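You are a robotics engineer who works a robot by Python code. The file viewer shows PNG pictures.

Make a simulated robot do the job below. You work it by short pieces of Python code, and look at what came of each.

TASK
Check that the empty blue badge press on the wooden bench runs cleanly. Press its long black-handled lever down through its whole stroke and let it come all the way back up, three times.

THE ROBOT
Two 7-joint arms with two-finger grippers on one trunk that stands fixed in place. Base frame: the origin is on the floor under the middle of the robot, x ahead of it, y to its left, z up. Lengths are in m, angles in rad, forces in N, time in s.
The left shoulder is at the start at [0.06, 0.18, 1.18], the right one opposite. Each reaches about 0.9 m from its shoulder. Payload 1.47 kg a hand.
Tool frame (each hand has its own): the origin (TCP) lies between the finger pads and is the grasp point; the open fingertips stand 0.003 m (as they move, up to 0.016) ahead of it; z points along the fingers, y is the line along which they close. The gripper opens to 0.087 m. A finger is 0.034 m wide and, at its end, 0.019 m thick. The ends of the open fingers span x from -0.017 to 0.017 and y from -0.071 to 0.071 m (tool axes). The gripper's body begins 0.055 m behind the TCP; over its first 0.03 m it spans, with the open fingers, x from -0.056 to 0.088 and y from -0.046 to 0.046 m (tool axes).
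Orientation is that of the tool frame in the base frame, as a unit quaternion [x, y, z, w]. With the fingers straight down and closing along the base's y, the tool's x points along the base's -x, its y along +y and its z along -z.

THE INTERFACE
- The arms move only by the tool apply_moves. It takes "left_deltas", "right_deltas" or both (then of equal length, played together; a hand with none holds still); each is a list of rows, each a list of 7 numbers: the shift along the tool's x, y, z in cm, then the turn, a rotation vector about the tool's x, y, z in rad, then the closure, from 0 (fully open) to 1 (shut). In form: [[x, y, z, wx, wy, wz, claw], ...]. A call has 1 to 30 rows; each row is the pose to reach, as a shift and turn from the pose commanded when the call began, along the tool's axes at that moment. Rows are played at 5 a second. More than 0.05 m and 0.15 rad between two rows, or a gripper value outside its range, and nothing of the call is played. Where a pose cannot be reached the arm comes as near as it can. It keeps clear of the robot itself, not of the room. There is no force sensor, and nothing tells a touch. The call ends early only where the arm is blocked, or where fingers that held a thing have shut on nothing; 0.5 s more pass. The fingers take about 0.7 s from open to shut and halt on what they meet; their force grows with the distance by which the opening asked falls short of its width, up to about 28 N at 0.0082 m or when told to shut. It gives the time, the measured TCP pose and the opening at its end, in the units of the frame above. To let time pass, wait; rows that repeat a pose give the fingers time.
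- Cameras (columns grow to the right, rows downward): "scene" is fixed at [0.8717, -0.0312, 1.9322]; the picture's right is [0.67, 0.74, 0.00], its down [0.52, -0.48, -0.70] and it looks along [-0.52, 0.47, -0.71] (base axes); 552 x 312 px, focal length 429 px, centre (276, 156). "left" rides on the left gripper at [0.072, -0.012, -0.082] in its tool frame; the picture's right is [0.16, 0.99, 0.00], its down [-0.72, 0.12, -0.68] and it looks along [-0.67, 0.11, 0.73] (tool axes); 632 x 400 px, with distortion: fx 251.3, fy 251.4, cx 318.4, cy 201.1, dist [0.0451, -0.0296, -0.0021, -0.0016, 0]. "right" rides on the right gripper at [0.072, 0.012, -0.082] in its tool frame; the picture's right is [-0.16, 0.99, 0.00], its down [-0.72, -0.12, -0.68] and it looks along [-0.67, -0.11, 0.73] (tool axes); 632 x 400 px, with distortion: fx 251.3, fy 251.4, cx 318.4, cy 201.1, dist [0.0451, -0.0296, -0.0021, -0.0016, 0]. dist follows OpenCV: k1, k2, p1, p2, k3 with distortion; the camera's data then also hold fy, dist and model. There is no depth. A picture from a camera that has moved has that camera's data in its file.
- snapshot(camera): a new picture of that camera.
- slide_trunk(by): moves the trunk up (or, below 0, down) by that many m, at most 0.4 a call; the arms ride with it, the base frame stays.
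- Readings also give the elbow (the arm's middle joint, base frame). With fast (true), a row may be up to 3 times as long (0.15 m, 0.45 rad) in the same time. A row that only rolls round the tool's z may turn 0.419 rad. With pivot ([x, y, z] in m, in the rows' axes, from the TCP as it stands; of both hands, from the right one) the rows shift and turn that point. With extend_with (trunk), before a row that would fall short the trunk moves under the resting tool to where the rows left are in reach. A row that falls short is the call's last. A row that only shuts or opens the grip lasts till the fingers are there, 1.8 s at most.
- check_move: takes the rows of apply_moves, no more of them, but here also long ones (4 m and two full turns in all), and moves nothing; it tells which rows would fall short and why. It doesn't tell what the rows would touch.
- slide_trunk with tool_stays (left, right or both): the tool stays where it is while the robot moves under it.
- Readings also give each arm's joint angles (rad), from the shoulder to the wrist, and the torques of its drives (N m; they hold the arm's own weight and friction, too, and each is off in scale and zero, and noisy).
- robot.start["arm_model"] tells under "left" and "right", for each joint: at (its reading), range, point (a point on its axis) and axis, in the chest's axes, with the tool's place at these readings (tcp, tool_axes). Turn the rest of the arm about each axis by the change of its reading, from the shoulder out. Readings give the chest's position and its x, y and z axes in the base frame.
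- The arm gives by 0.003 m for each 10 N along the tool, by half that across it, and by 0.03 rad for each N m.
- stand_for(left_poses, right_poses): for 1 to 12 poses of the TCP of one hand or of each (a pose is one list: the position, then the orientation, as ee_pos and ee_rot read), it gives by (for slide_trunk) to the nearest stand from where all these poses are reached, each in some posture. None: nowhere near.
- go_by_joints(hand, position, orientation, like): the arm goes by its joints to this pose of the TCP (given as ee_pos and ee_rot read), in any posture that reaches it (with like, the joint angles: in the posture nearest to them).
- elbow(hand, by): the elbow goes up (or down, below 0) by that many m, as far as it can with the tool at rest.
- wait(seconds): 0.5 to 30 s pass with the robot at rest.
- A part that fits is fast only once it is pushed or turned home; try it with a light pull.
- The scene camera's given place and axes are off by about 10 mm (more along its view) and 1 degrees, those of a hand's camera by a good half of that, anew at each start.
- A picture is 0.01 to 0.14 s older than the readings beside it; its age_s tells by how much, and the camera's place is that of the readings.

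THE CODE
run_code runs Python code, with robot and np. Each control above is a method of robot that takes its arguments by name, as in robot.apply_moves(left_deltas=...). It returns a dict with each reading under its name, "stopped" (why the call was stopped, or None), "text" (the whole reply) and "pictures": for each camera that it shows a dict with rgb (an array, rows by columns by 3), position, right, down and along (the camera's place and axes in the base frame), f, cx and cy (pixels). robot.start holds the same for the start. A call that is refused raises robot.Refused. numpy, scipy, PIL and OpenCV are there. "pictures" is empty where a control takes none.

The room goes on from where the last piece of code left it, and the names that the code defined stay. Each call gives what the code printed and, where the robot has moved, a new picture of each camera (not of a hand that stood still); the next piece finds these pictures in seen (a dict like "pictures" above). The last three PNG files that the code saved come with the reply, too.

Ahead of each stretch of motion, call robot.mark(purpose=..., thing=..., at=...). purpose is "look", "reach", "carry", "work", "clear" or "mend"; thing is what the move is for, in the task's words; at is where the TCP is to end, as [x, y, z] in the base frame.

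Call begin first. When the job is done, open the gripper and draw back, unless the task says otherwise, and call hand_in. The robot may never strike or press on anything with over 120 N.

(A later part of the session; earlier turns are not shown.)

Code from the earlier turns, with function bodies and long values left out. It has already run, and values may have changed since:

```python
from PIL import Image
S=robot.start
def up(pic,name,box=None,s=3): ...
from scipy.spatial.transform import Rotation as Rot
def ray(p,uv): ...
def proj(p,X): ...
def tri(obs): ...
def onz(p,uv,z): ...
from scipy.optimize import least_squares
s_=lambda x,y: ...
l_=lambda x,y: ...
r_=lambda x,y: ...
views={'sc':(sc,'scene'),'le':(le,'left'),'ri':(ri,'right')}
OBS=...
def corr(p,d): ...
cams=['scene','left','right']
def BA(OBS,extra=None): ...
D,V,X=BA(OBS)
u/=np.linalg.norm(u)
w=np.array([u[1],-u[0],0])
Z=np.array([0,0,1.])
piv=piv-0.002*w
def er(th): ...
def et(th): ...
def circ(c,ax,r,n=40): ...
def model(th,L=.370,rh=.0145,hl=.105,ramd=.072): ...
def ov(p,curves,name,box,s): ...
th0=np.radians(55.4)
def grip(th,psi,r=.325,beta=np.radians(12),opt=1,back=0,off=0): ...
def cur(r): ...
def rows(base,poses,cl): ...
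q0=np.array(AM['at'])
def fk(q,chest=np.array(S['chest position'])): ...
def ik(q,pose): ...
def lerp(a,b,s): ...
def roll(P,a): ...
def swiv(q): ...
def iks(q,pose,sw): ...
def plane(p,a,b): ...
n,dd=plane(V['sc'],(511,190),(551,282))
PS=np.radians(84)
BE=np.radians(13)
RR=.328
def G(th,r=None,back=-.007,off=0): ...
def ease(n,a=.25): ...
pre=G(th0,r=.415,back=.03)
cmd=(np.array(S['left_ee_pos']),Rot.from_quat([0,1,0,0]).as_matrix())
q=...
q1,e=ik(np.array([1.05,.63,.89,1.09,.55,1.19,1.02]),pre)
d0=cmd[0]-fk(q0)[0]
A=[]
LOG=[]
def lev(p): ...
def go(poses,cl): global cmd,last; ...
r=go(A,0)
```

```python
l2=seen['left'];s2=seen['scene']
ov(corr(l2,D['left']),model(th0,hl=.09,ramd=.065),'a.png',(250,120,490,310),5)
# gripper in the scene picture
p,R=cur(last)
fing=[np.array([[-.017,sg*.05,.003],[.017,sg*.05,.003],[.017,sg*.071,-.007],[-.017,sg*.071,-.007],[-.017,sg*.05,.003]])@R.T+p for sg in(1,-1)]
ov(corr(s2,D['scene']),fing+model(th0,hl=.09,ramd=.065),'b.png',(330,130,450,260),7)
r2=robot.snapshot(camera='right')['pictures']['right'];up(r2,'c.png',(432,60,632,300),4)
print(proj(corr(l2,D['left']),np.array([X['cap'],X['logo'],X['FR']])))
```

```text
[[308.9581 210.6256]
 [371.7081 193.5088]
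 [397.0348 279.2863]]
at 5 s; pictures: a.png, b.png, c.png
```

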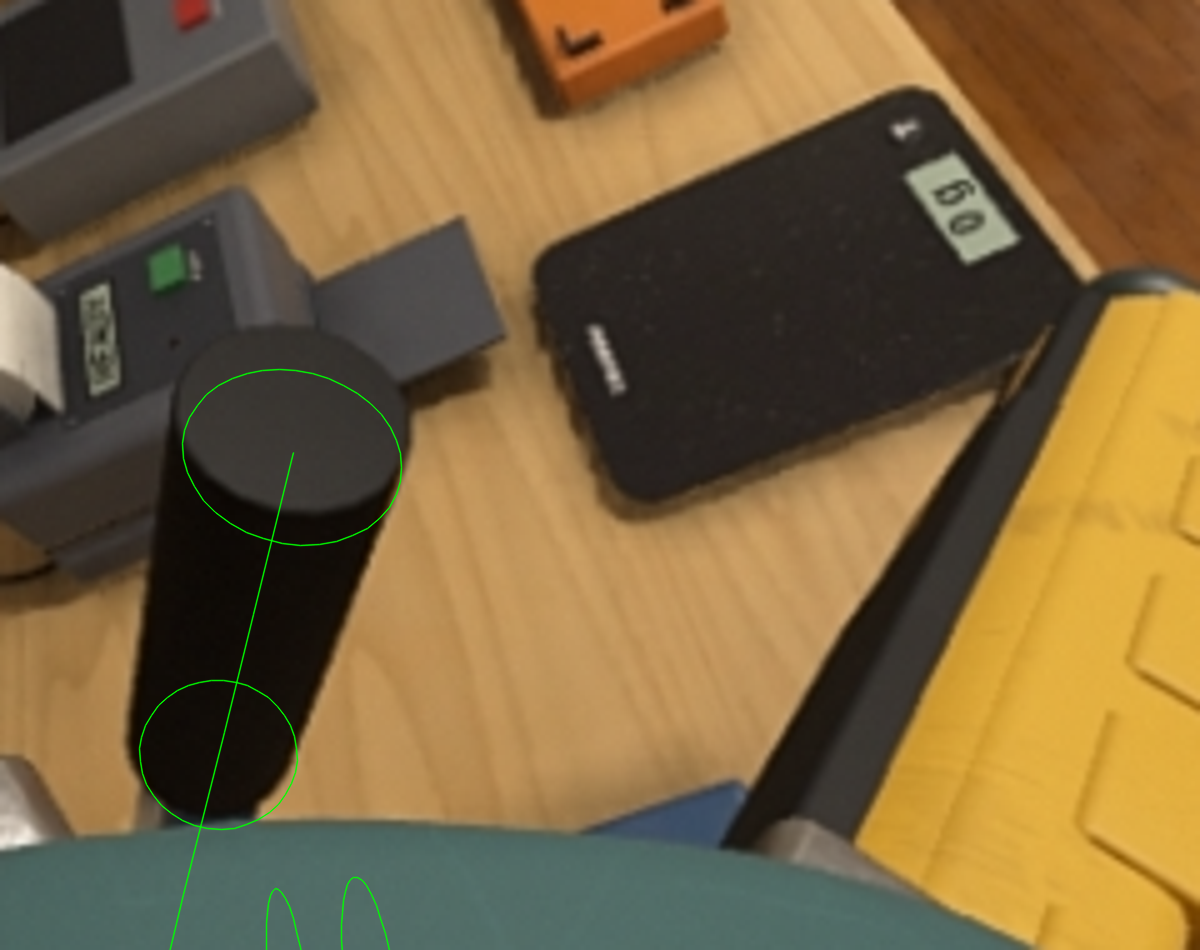

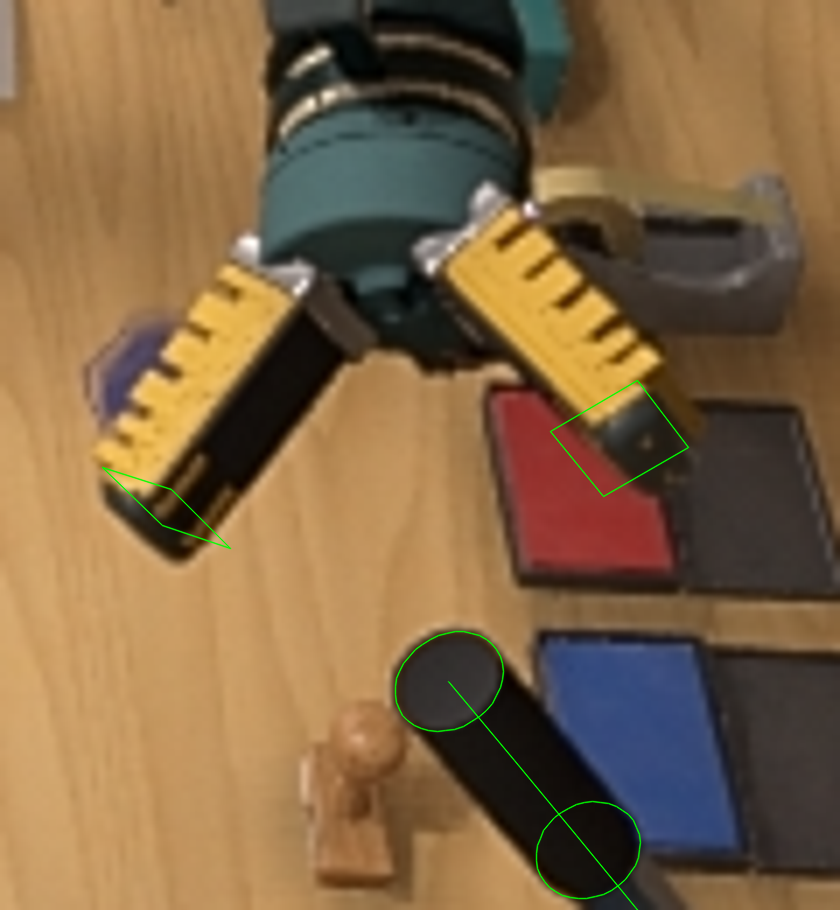

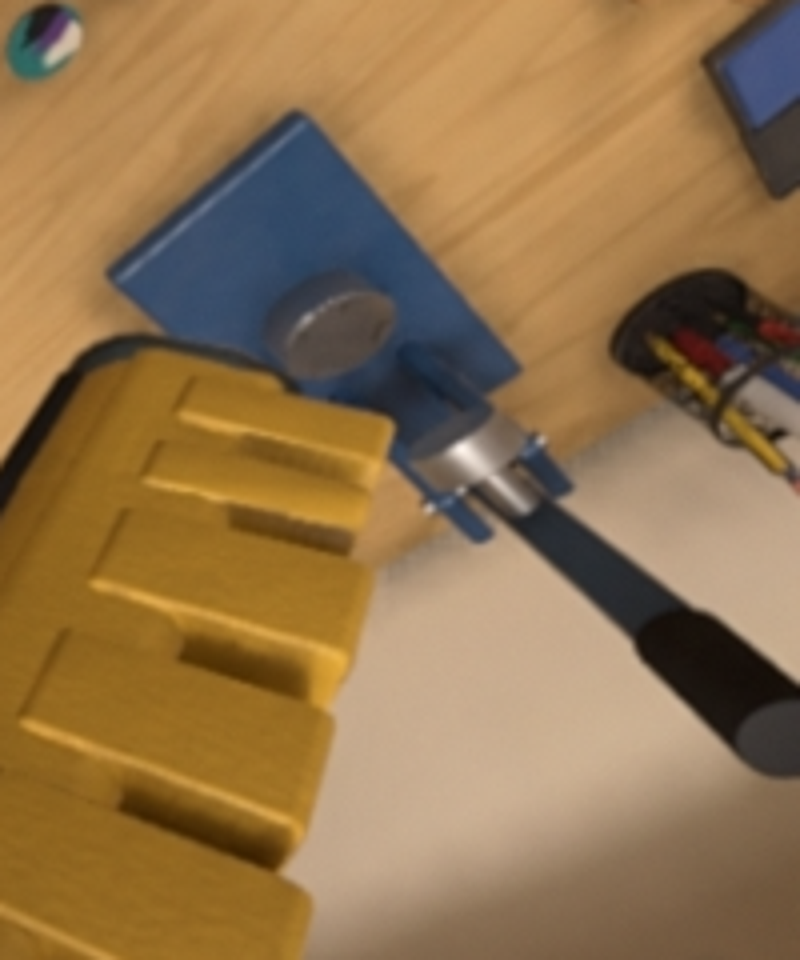

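```python
def strip(p,name):
    a=Image.fromarray(p['rgb']);im=Image.new('RGB',(1320,810));im.paste(a.crop((55,115,275,385)).resize((660,810),Image.BICUBIC),(0,0));im.paste(a.crop((335,115,555,385)).resize((660,810),Image.BICUBIC),(660,0));im.save(name)
strip(l2,'a.png');strip(r2,'b.png');up(s2,'c.png',(338,145,438,218),12)
```

```text
at 5 s; pictures: a.png, b.png, c.png
```

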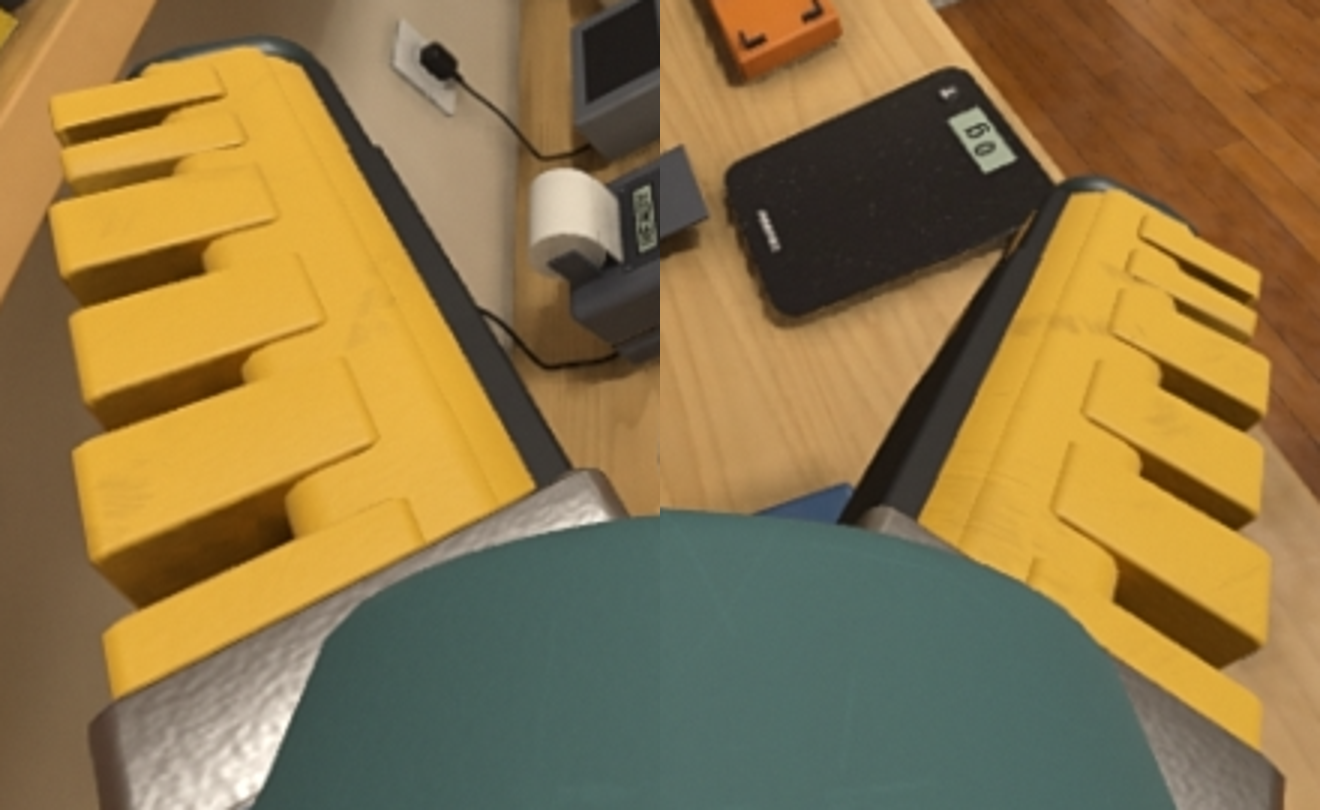

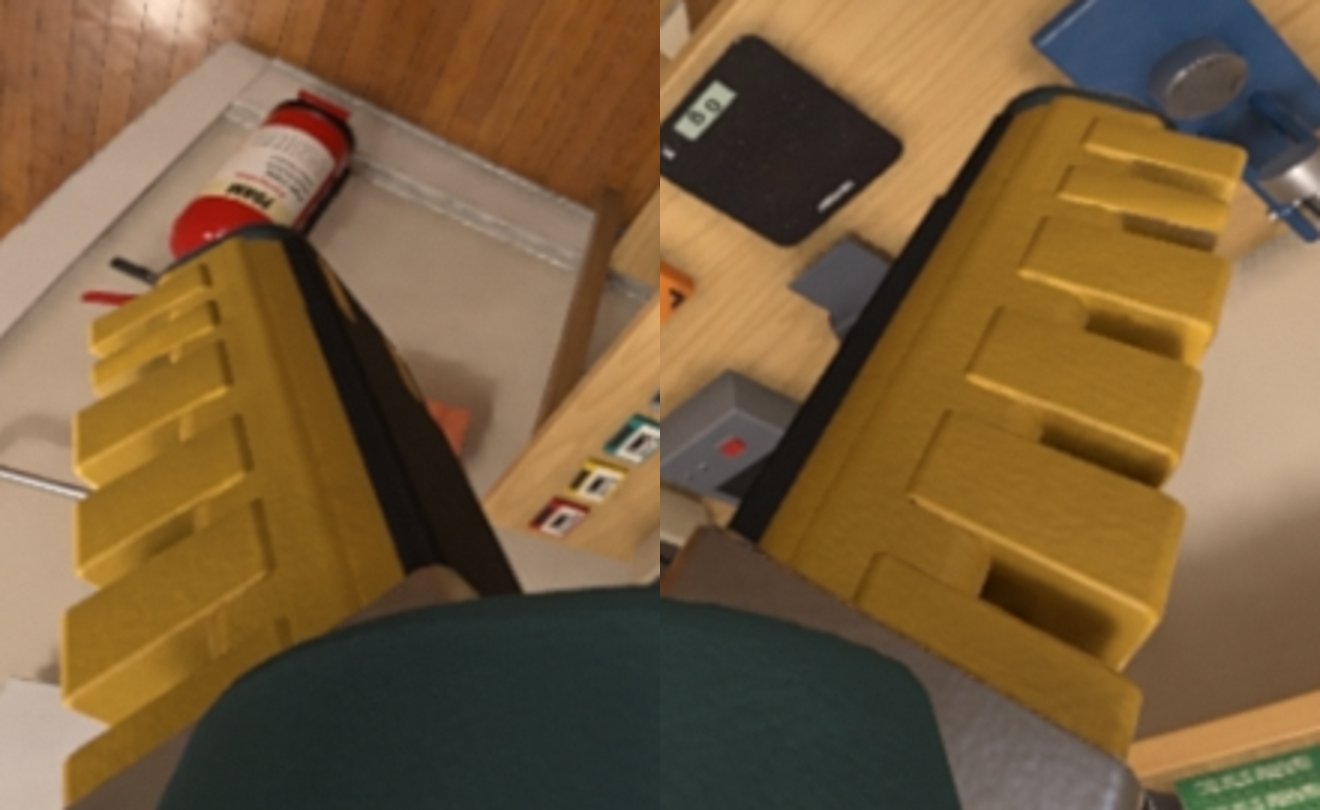

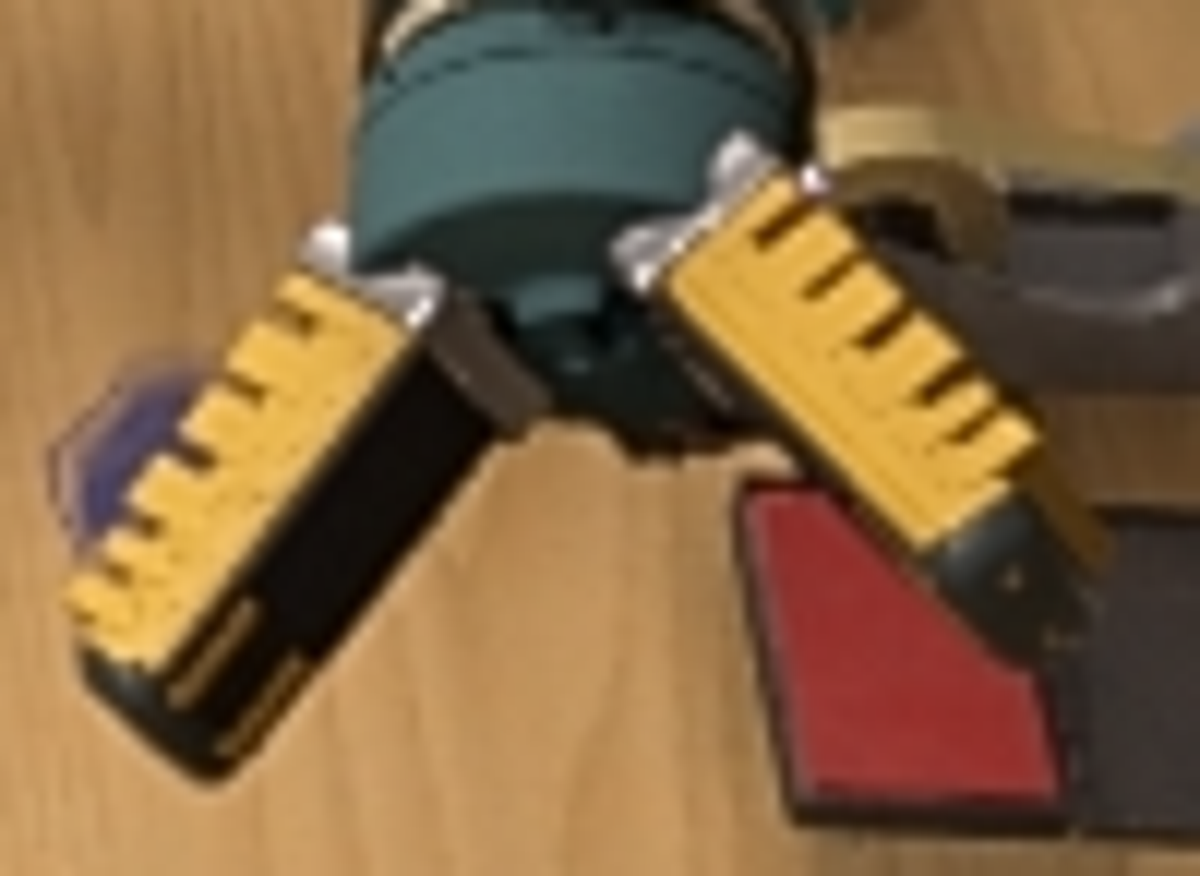

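```python
def st(x,y): return (55+x/3,115+y/3) if x<660 else (335+(x-660)/3,115+y/3)
sg_=lambda x,y:(338+x/12,145+y/12)
# each: left cam (-y,+y), right cam (-y,+y), scene (-y,+y)
FP={'rib1':[st(48,98),st(1261,272),st(88,326),st(1247,152),sg_(1042,438),sg_(66,606)],
'rib3':[st(48,209),st(1272,362),st(72,417),st(1233,263),None,None],
'rib5':[st(72,450),st(1273,554),st(61,603),st(1186,508),None,None],
'rib6':[st(102,637),st(1262,703),st(64,762),st(1143,690),None,None],
'in5':[st(376,441),st(1057,510),st(265,570),st(913,500),None,None],
'root':[st(536,488),st(919,521),st(404,576),st(758,544),sg_(665,278),sg_(408,330)]}
views['l2']=(l2,'left');views['s2']=(s2,'scene')
m_=lambda x,y:('l2',(250+x/5,120+y/5))
OB2={k:list(v) for k,v in OBS.items()}
OB2['cap'].append(m_(291,420));OB2['logo'].append(m_(606,360));OB2['FR'].append(m_(737,783))
OB2['disp']=[m_(962,208),r_(121,608),('le',(210.5,147))]
OB2['tray']=[m_(463,217),('ri',st(790,287)),('le',(237.3,204.7))]
TL=cur(last);TR=(np.array(S['right_ee_pos']),Rot.from_quat(S['right_ee_rot']).as_matrix())
names=list(OB2)
X0=np.array([tri([(views[v][0],uv) for v,uv in OB2[n]])[0] for n in names])
F0=[]
for k,o in FP.items():
    oo,v=ray(l2,o[1]);oo=TL[1].T@(oo-TL[0]);v=TL[1].T@v;F0.append(oo+v*(.017-oo[0])/v[0])
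nF=len(FP)
def un(x):
    D={c:x[6*i:6*i+6] for i,c in enumerate(cams)}
    return D,{v:corr(p,D[c]) for v,(p,c) in views.items()},dict(zip(names,x[18+3*nF:].reshape(-1,3))),x[18:18+3*nF].reshape(-1,3)
def fres(V,Fp):
    r=[]
    for f,o in zip(Fp,FP.values()):
        for j,(v,T) in enumerate((('l2',TL),('ri',TR),('s2',TL))):
            for i,sg in enumerate((-1,1)):
                if o[2*j+i] is not None: r+=list((proj(V[v],T[0]+T[1]@(f*[1,sg,1]))[0]-o[2*j+i])/1.0)
    return r
def res(x):
    D,V,X,Fp=un(x);r=[]
    for c in cams:
        k=1 if c=='scene' else .55
        r+=list(D[c][:3]/(np.array([.008,.008,.013])*k))+list(D[c][3:]/(.014*k))
    for n in names:
        for v,uv in OB2[n]: r+=list((proj(V[v],X[n])[0]-uv)/.5)
    zs=np.array([X[n][2] for n in ['card1','card2','card3','card4','stain']]);r+=list((zs-zs.mean())/.0005);zb=zs.mean()
    for g in (['FL','FR','RL'],['pad1','pad2','pad3','pad4'],['b1','b2','b3']):
        zs=np.array([X[n][2] for n in g]);r+=list((zs-zs.mean())/.001)
    r.append((X['b1'][2]-zb-.005)/.003);r.append(X['leg'][2]/.02)
    a=X['FR']-X['FL'];b=X['RL']-X['FL'];r.append(a@b/np.linalg.norm(a)/np.linalg.norm(b)/.015)
    r+=fres(V,Fp);r+=list((Fp[1:4,0]-.017)/.0015);r.append((Fp[0,1]-.071)/.003)
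    return np.array(r)
o=least_squares(res,np.r_[np.zeros(18),np.ravel(F0),X0.ravel()],loss='soft_l1',x_scale=.01)
D,V,X,Fp=un(o.x);print(o.cost,D);print(Fp);print(np.round(fres(V,Fp),1))
for n in names: print(n,X[n],[np.round(proj(V[v],X[n])[0]-uv,1).tolist() for v,uv in OB2[n]])
u2=X['RL']-X['FL'];u2[2]=0;u2/=np.linalg.norm(u2);print(np.degrees(np.arctan2(u2[1],u2[0])))
w2=np.array([u2[1],-u2[0],0])
pinR=onz(V['ri'],r_(878,748)[1],X['pinL'][2]);piv2=(pinR+X['pinL'])/2
print(pinR,piv2,piv)
for n in ['FL','FR','RL','die','cap','pinL']: d=X[n]-piv2;print(n,np.array([d@u2,d@w2,d[2]]))
```

```text
28.40641716122293 {'scene': array([-0.005 , -0.0011,  0.0082,  0.0104, -0.0096, -0.0075]), 'left': array([-0.0016,  0.0045,  0.0042, -0.008 ,  0.0031,  0.0037]), 'right': array([ 0.0074, -0.0021,  0.0016, -0.0012,  0.001 ,  0.0082])}
[[ 0.0167  0.0754 -0.017 ]
 [ 0.0175  0.0652 -0.0324]
 [ 0.0173  0.0504 -0.0537]
 [ 0.0167  0.0425 -0.0646]
 [ 0.0175  0.0328 -0.0514]
 [ 0.0156  0.0215 -0.0528]]
[ 0.1  0.7  0.   0.4  0.2 -0.8  0.1 -0.5 -0.1 -0.6 -0.7 -1.   0.1 -0.
 -0.1  0.1  0.  -0.   0.2 -0.   0.1 -0.4 -0.2  0.2 -0.   3.7  0.1 -0.7
 -0.2 -0.8  0.1  0.   0.2  0.1 -0.1  0.5 -0.9 -0.   0.5  0.5  0.7  0.4
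 -1.1 -1.   0.5 -1.2 -0.2  2.3 -0.3  3.3  0.  -1.6  0.6  0.6 -0.7  0.6]
card1 [0.3385 0.4989 0.8815] [[0.1, 0.3], [0.1, -0.1]]
card2 [0.3932 0.5538 0.8815] [[0.1, 0.5], [0.2, -0.2]]
card3 [0.4828 0.464  0.8814] [[-0.1, -0.4], [0.1, -0.1], [-0.1, 0.2]]
card4 [0.4292 0.4091 0.8814] [[0.0, -0.2], [-0.2, 0.1]]
b1 [0.5035 0.3443 0.8864] [[0.1, -0.1], [-0.1, -0.0], [-0.1, 0.0]]
b2 [0.5443 0.3041 0.8864] [[-0.0, 0.1], [0.0, -0.1]]
b3 [0.5864 0.2617 0.8865] [[0.1, 0.1], [-0.1, -0.1]]
stamp [0.5447 0.6442 0.9415] [[-0.0, -0.1], [0.0, 0.0], [-0.1, 0.0]]
pad1 [0.7191 0.7997 0.8858] [[-0.0, -0.4], [-0.3, -0.1], [0.1, 0.2]]
pad2 [0.6429 0.8749 0.8864] [[0.0, 0.3], [0.2, -0.1]]
pad3 [0.6195 0.8997 0.886 ] [[0.1, -0.5], [-0.4, -0.1]]
pad4 [0.5432 0.9756 0.8864] [[0.1, 0.3], [0.1, -0.2]]
stain [0.3868 0.7731 0.8814] [[-0.3, -0.0], [0.1, 0.2]]
logo [0.8364 0.2029 0.9013] [[-0.1, -0.1], [0.1, -0.1], [-0.1, -0.1]]
FL [0.611  0.455  0.9035] [[-0.2, 0.3], [-0.6, -0.1], [0.8, -0.0]]
FR [0.6968 0.3698 0.9037] [[-0.7, -0.0], [-0.1, 0.1], [-0.2, 0.7]]
RL [0.8151 0.6638 0.9035] [[-0.1, -0.1], [0.1, 0.2]]
die [0.7403 0.5016 0.9362] [[0.0, -0.0], [0.0, 0.0]]
cap [0.6651 0.4235 1.3068] [[0.2, 0.1], [0.1, 0.1], [0.1, -0.6], [0.0, -0.1]]
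pinL [0.7896 0.5946 1.0079] [[0.0, 0.2], [0.0, -0.3]]
leg [0.6978 0.1103 0.0034] [[0.1, 0.7], [-0.2, -0.5]]
disp [0.7119 0.078  0.9014] [[-0.0, -0.1], [-0.1, -0.3], [0.1, 0.2]]
tray [0.9434 0.1515 0.9199] [[0.2, 0.0], [-0.2, -0.0], [0.3, 0.4]]
45.647043761640575
[0.8353 0.5493 1.0079] [0.8125 0.5719 1.0079] [0.8145 0.573  0.9982]
FL [-0.2245 -0.0624 -0.1044]
FR [-0.2254  0.0586 -0.1041]
RL [ 0.0676 -0.0624 -0.1043]
die [-0.1008 -0.0025 -0.0717]
cap [-0.2091 -0.0016  0.299 ]
pinL [ 0.0002 -0.0322  0.    ]
at 5 s; pictures: none, as the robot has not moved
```

```python
u,w=u2,w2;piv=piv2-.0018*w;th0=np.radians(55.0);RR=.325
a=pre[0];c=G(th0)[0];b=G(th0,r=.365,back=-.003)[0]
A=[((1-s)**2*a+2*s*(1-s)*b+s*s*c,pre[1]) for s in ease(7,.3)]
r=go(A,[.03,.08,.15,.25,.35,.45,.5])
def mdl(th): return model(th,L=.365,hl=.09,ramd=.065)
ov(corr(r['pictures']['left'],D['left']),mdl(th0),'a.png',(140,90,500,330),3)
ov(corr(r['pictures']['scene'],D['scene']),mdl(th0),'b.png',(350,150,490,290),6)
```

```text
stopped None t 6.8 lever coords [54.6761  0.3237  0.0078] err mm (r,t,w) [-0.6  0.3  1. ] rot err [ 0.0017 -0.0029 -0.0022] open 0.0451
  q [0.871, 0.796, 0.674, 0.911, 0.597, 1.213, 0.934] tau [-6.09, -24.87, 6.47, -5.48, 1.28, -0.05, 0.01] chest [0.03, -0.0005, 1.1796]
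Traceback (most recent call last):
  File "code17", line 7, in <module>
    ov(corr(r['pictures']['left'],D['left']),mdl(th0),'a.png',(140,90,500,330),3)
            ~~~~~~~~~~~~~^^^^^^^^
KeyError: 'left'
at 7 s; pictures: scene, left
```

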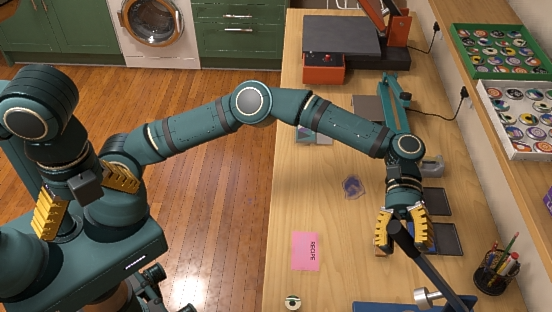

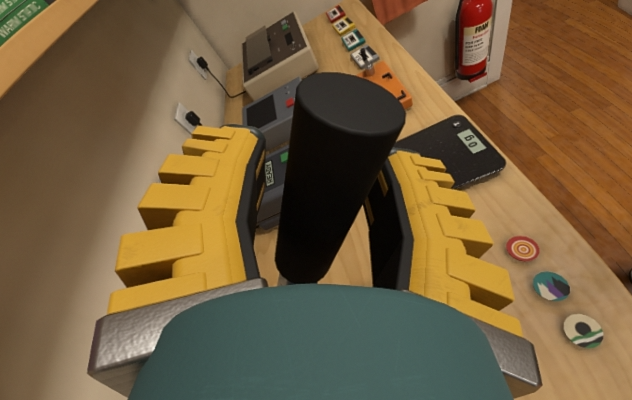

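```python
def mdl(th): return model(th,L=.365,hl=.09,ramd=.065)
l3,s3=seen['left'],seen['scene']
p,R=cur(last)
ex=[circ(piv+.325*er(th0),er(th0),.0145),circ(piv+.342*er(th0),er(th0),.0145)]
ov(corr(l3,D['left']),mdl(th0)[:2]+ex,'a.png',(130,60,510,330),3)
ov(corr(s3,D['scene']),mdl(th0)[:2]+ex,'b.png',(360,190,460,280),10)
lc=corr(l3,D['left'])
def ontool(lc,T,uv,x=.015):
    oo,v=ray(lc,uv);oo=T[1].T@(oo-T[0]);v=T[1].T@v;return oo+v*(x-oo[0])/v[0]
for uv in [(259,277),(251,210),(264,160),(264,138),(250,126),(398,288),(403,238),(386,178),(384,160),(395,147)]: print(uv,ontool(lc,(p,R),uv))
print(R.T@(piv+.325*er(th0)-p))
```

```text
(259, 277) [ 0.015  -0.0171 -0.0512]
(251, 210) [ 0.015  -0.0226 -0.0313]
(264, 160) [ 0.015  -0.0227 -0.007 ]
(264, 138) [ 0.015  -0.0248  0.0074]
(250, 126) [ 0.015  -0.0315  0.015 ]
(398, 288) [ 0.015   0.0151 -0.0513]
(403, 238) [ 0.015   0.0204 -0.0359]
(386, 178) [ 0.015   0.0211 -0.0085]
(384, 160) [0.015  0.0227 0.0033]
(395, 147) [0.015  0.0299 0.0148]
[ 0.0004 -0.     -0.0081]
at 7 s; pictures: a.png, b.png
```

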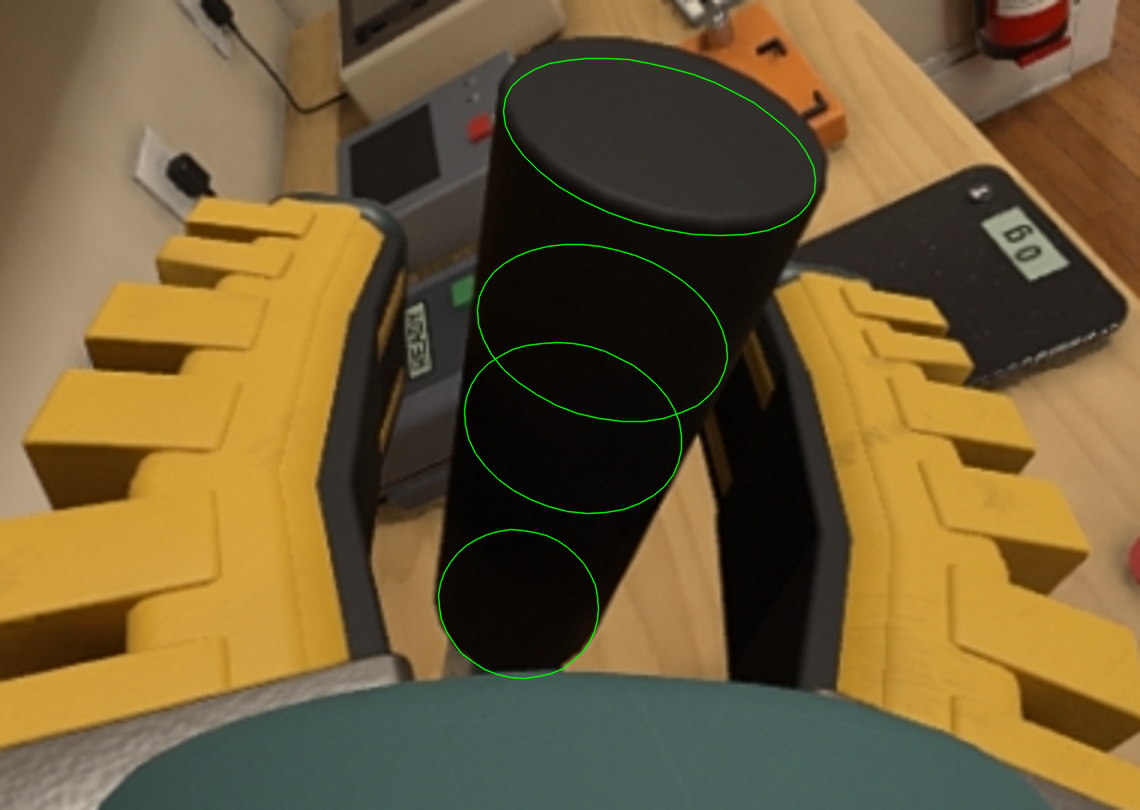

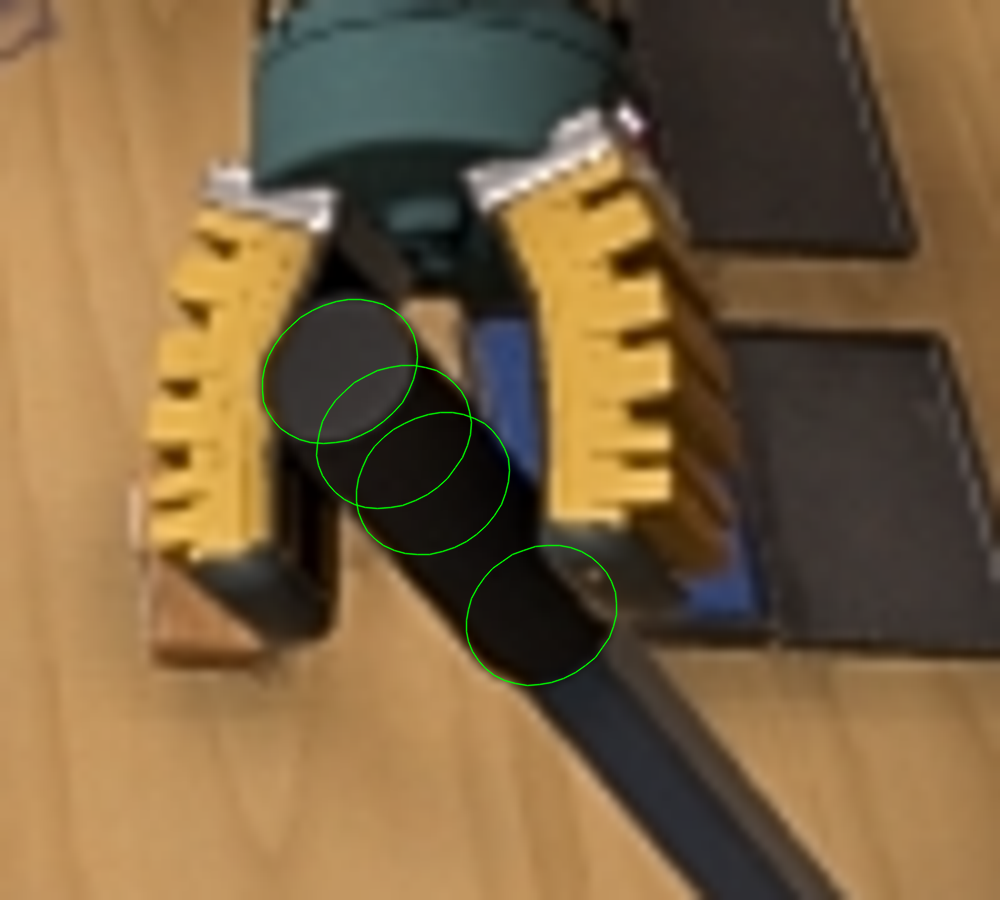

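```python
def ram(th,rr=.101,d=.065,h=.02,rad=.025): return [circ(piv+rr*er(th)+d*et(th),et(th),rad),circ(piv+rr*er(th)+(d-h)*et(th),et(th),rad),np.linspace(piv+rr*er(th),piv+rr*er(th)+d*et(th),3),circ(piv-.101*u-.0717*Z,Z,.029),np.linspace(piv-.032*w,piv+.032*w,3),np.linspace(piv,piv+.3*er(th),5)]
ov(V['sc'],ram(th0),'a.png',(400,272,485,312),14)
ov(V['le'],ram(th0),'b.png',(322,162,380,228),14)
ov(V['ri'],ram(th0),'c.png',(495,122,585,202),11)
```

```text
at 7 s; pictures: a.png, b.png, c.png
```

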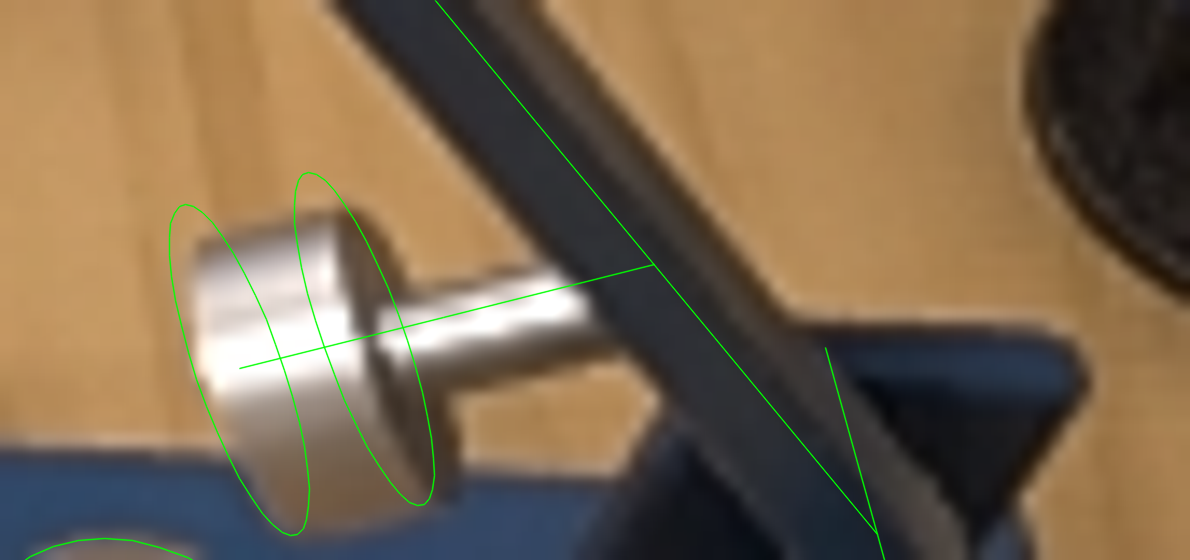

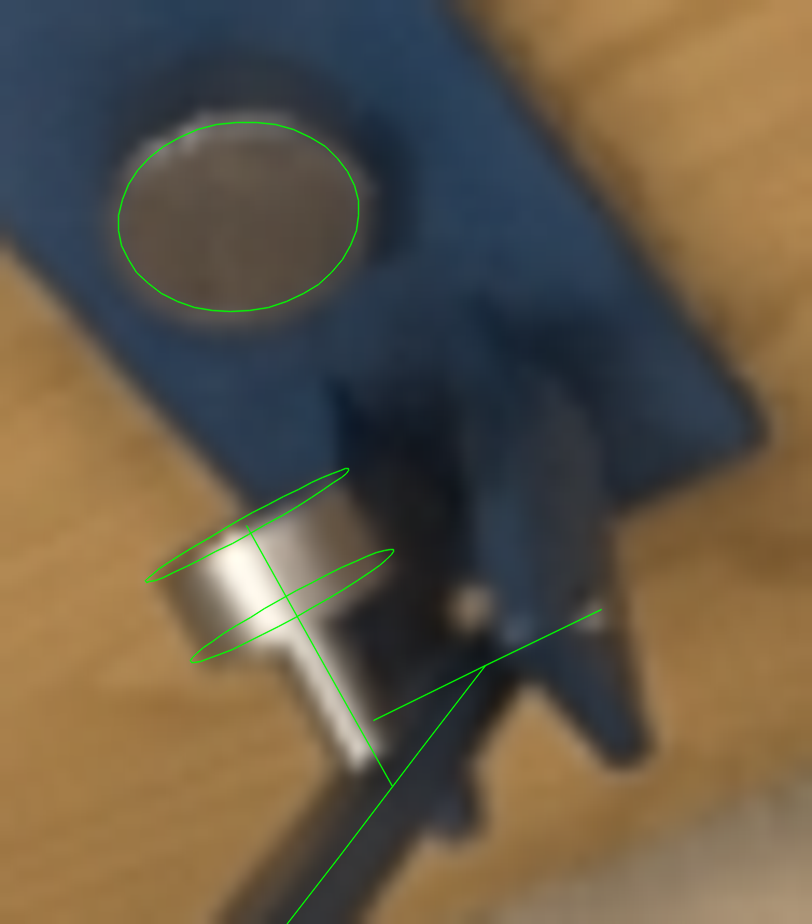

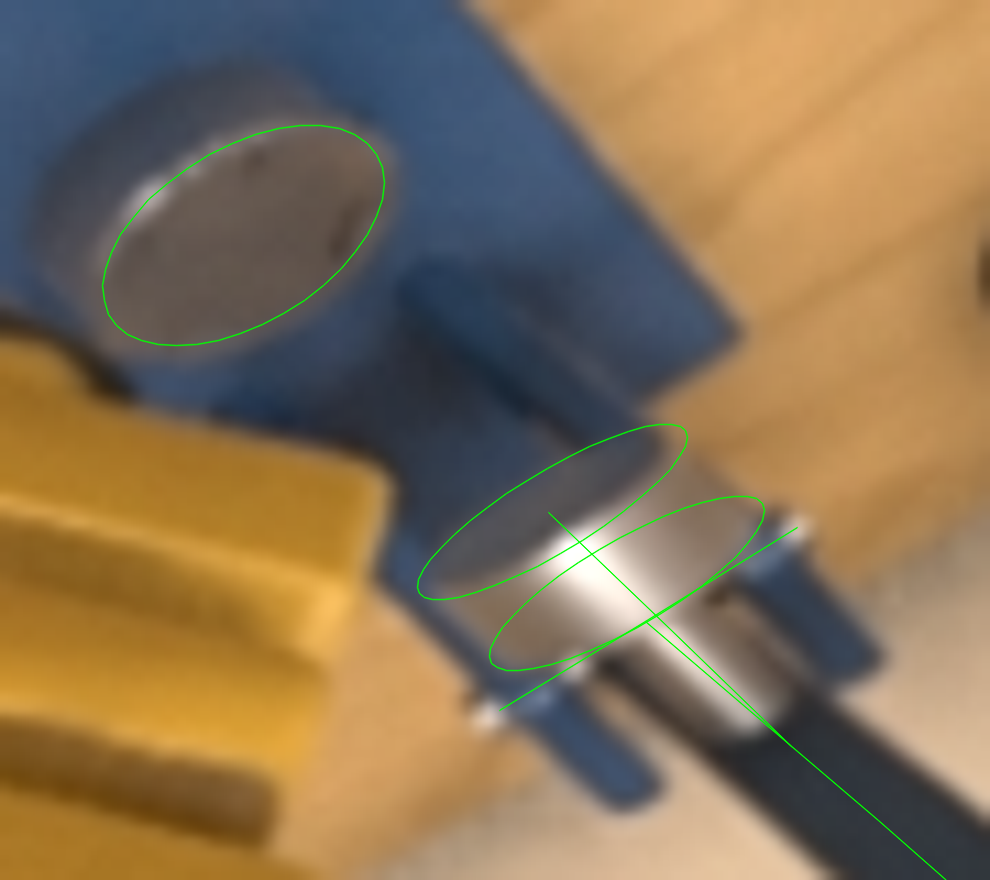

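```python
CL=.58;BK=-.010
def H(deg): return G(np.radians(deg),back=BK)
def arc(a,b,n,e=.25): return [H(a+(b-a)*s) for s in ease(n,e)]
print(robot.check_move(left_deltas=rows(cmd,arc(55,-7,15)+arc(-7,55,15),CL))['text'])
robot.mark(purpose='work',thing='black-handled lever of the badge press: first stroke down',at=H(-2)[0].tolist())
r=go(arc(55,46,4),CL)
def look(th,rbox=(440,70,632,270)):
    P={c:robot.snapshot(camera=c)['pictures'][c] for c in cams}
    cv=mdl(np.radians(th))[:2]+ram(np.radians(th),rr=.099,d=.0635,rad=.024)+[np.array([X['FR'],X['FL'],X['RL']])]
    ov(corr(P['right'],D['right']),cv,'a.png',rbox,5)
    ov(corr(P['left'],D['left']),cv,'b.png',(130,40,510,330),3)
    ov(corr(P['scene'],D['scene']),cv,'c.png',(250,180,500,312),5)
    return P
P4=look(47)
```

```text
every row is in reach
stopped None t 7.9 lever coords [45.9387  0.3236  0.0094] err mm (r,t,w) [-0.4 -1.9 -0.3] rot err [-0.0028 -0.0035 -0.0005] open 0.0381
  q [1.014, 0.714, 0.784, 1.243, 0.62, 1.012, 0.648] tau [-6.15, -21.83, 6.74, -5.18, 0.76, 0.51, 0.03] chest [0.0299, -0.0001, 1.1804]
at 8 s; pictures: scene, left, a.png, b.png, c.png
```

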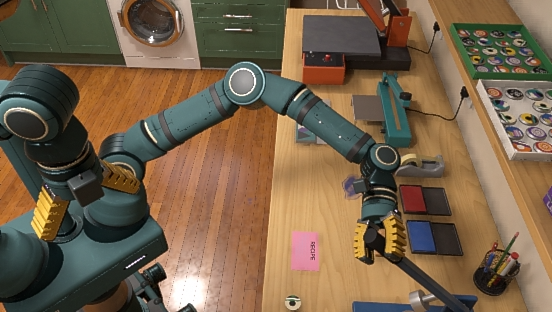

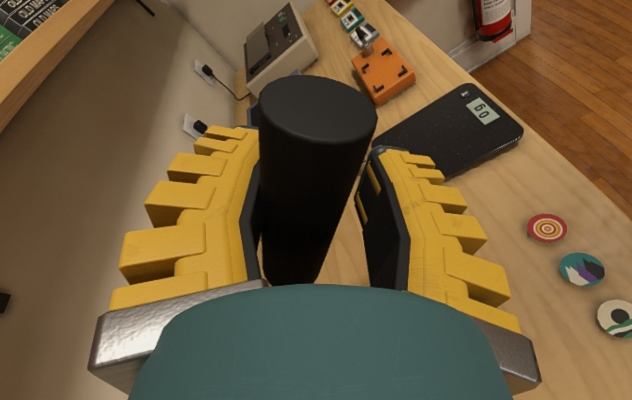

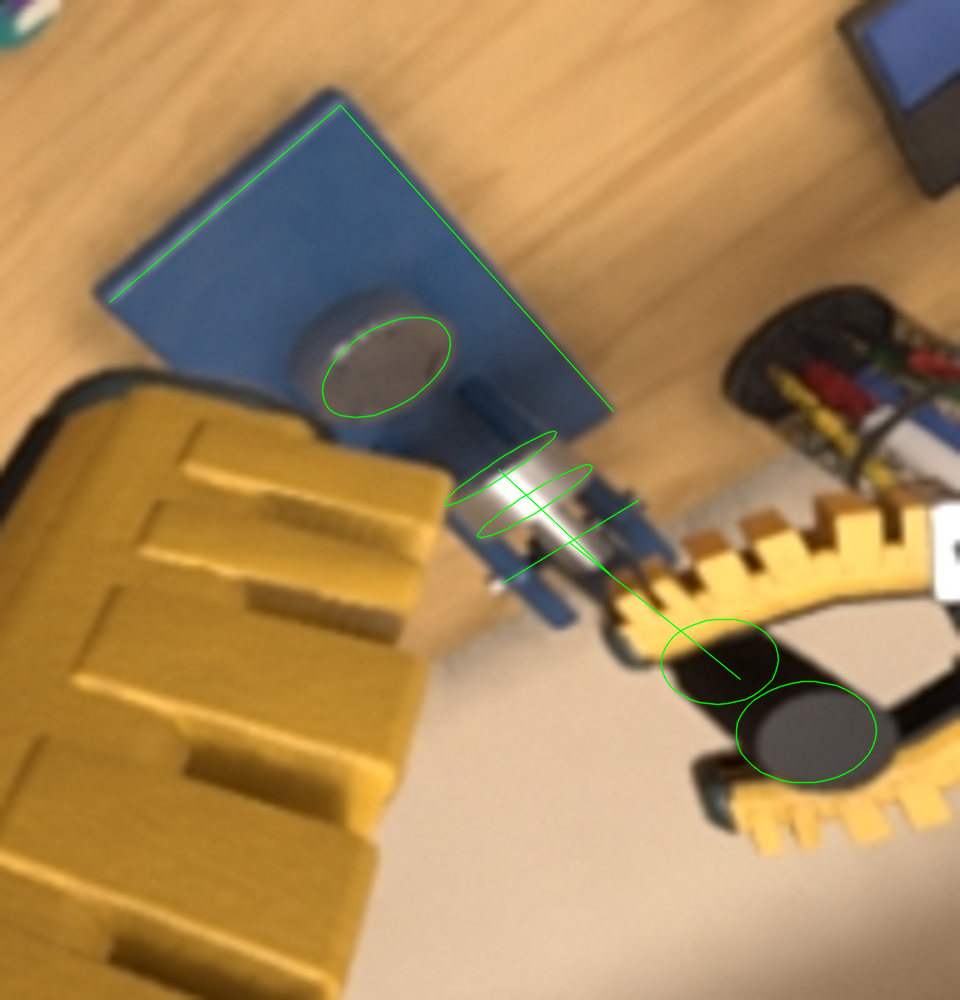

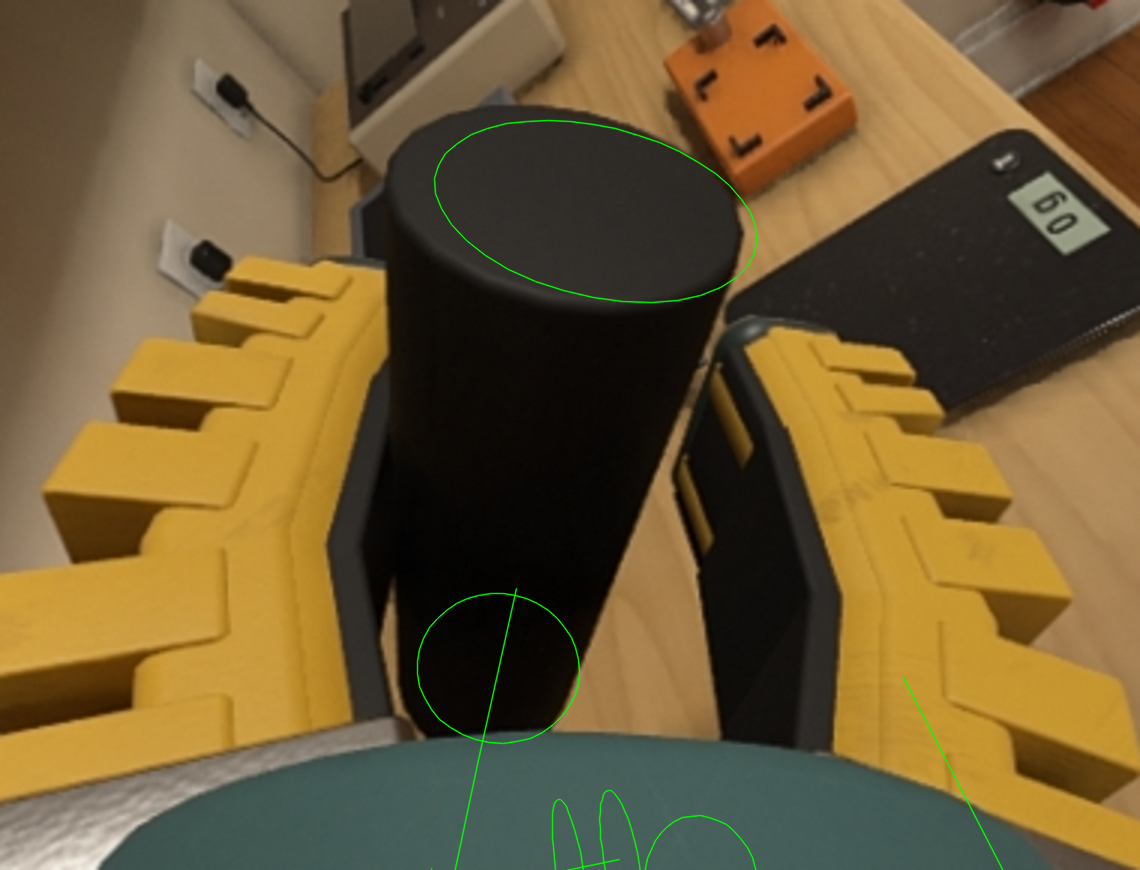

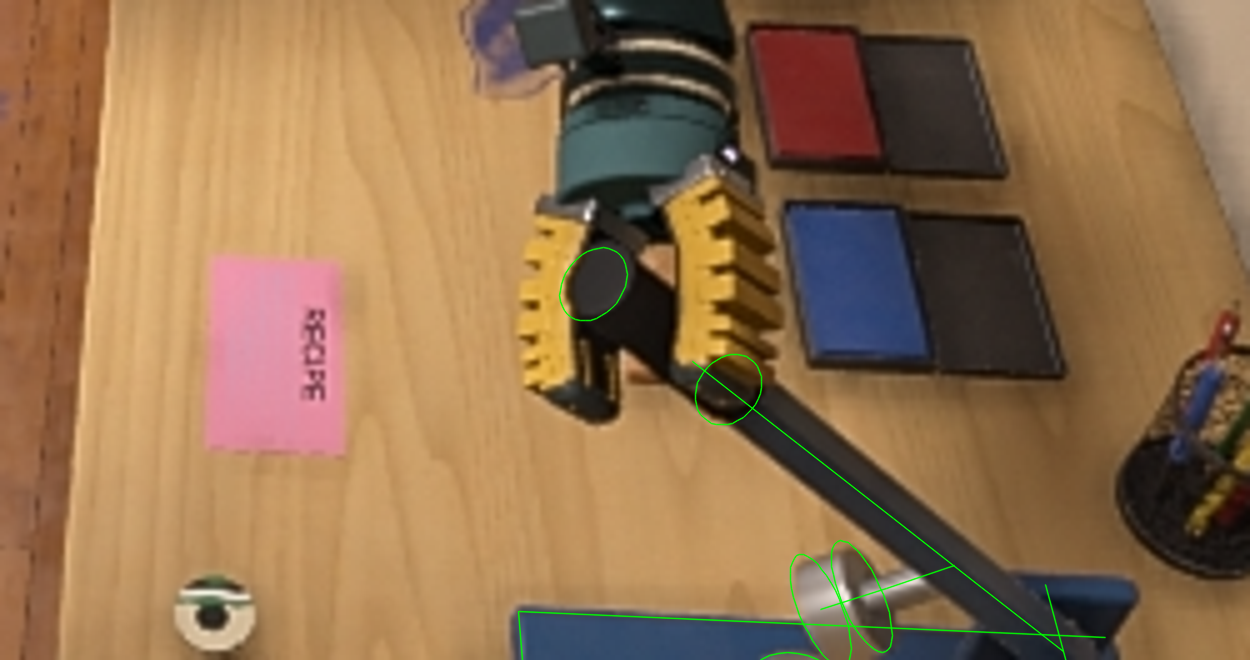

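```python
def reg(r):
    q=np.array(r['left_joint angles']);p,R,J,pts,axs=fk(q,r['chest position'])
    cols=[]
    for c,n in ((pts[3],3),(pts[5],5),(p,7)):
        cols.append([np.cross(axs[i],c-pts[i])[2]*9.81 if i<n else 0 for i in range(7)])
    return np.array(cols).T,J
free=[S,LOG[0][1],LOG[1][1]]
mm=np.linalg.lstsq(np.vstack([reg(r)[0]*np.array([1,.5,1,1,5,5,5])[:,None] for r in free]),np.concatenate([np.array(r['left_joint torques'])*[1,.5,1,1,5,5,5] for r in free]),rcond=None)[0]
def force(r):
    Y,J=reg(r);d=np.array(r['left_joint torques'])-Y@mm
    a=J[:3].T@et(np.radians(lev(cur(r)[0])[0]));W=np.array([1,.5,1,1,4,4,1])**2
    print('  resid',np.round(d,2),'per N',np.round(a,2),'F ~',round((a*W)@d/((a*W)@a),1))
for r in free+[last]: force(r)
r=go(arc(46,2,13),CL);force(r)
P5=look(3.5,(420,40,612,230))
```

```text
resid [ 0.09 -0.21  0.09 -0.23 -0.   -0.06  0.02] per N [-0.03 -0.04  0.04  0.22  0.04  0.13  0.  ] F ~ -0.5
  resid [ 0.49 -0.49 -0.1  -0.05  0.   -0.16  0.02] per N [-0.11  0.19 -0.03  0.36 -0.1   0.16 -0.  ] F ~ -0.7
  resid [ 0.44 -0.23  0.01  0.08  0.02 -0.13  0.01] per N [-0.1   0.31 -0.09  0.37 -0.11  0.15 -0.  ] F ~ -0.5
  resid [-0.3   0.98 -0.75  0.1  -0.36  0.27  0.03] per N [-0.05  0.33 -0.16  0.41 -0.13  0.11 -0.  ] F ~ 2.1
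stopped None t 11.0 lever coords [1.8746 0.3247 0.0092] err mm (r,t,w) [ 0.7 -1.5 -0.5] rot err [-0.0011  0.0021 -0.0012] open 0.0384
  q [1.403, 1.119, 1.091, 1.834, 0.59, 0.339, -0.651] tau [-3.27, -17.42, 8.21, -0.33, 0.24, 0.03, 0.0] chest [0.0285, 0.0008, 1.1803]
  resid [ 1.09  1.73 -1.68 -0.17 -0.1  -0.82 -0.  ] per N [ 0.17  0.24 -0.5   0.01 -0.05 -0.11 -0.  ] F ~ 5.0
at 11 s; pictures: scene, left, a.png, b.png, c.png
```

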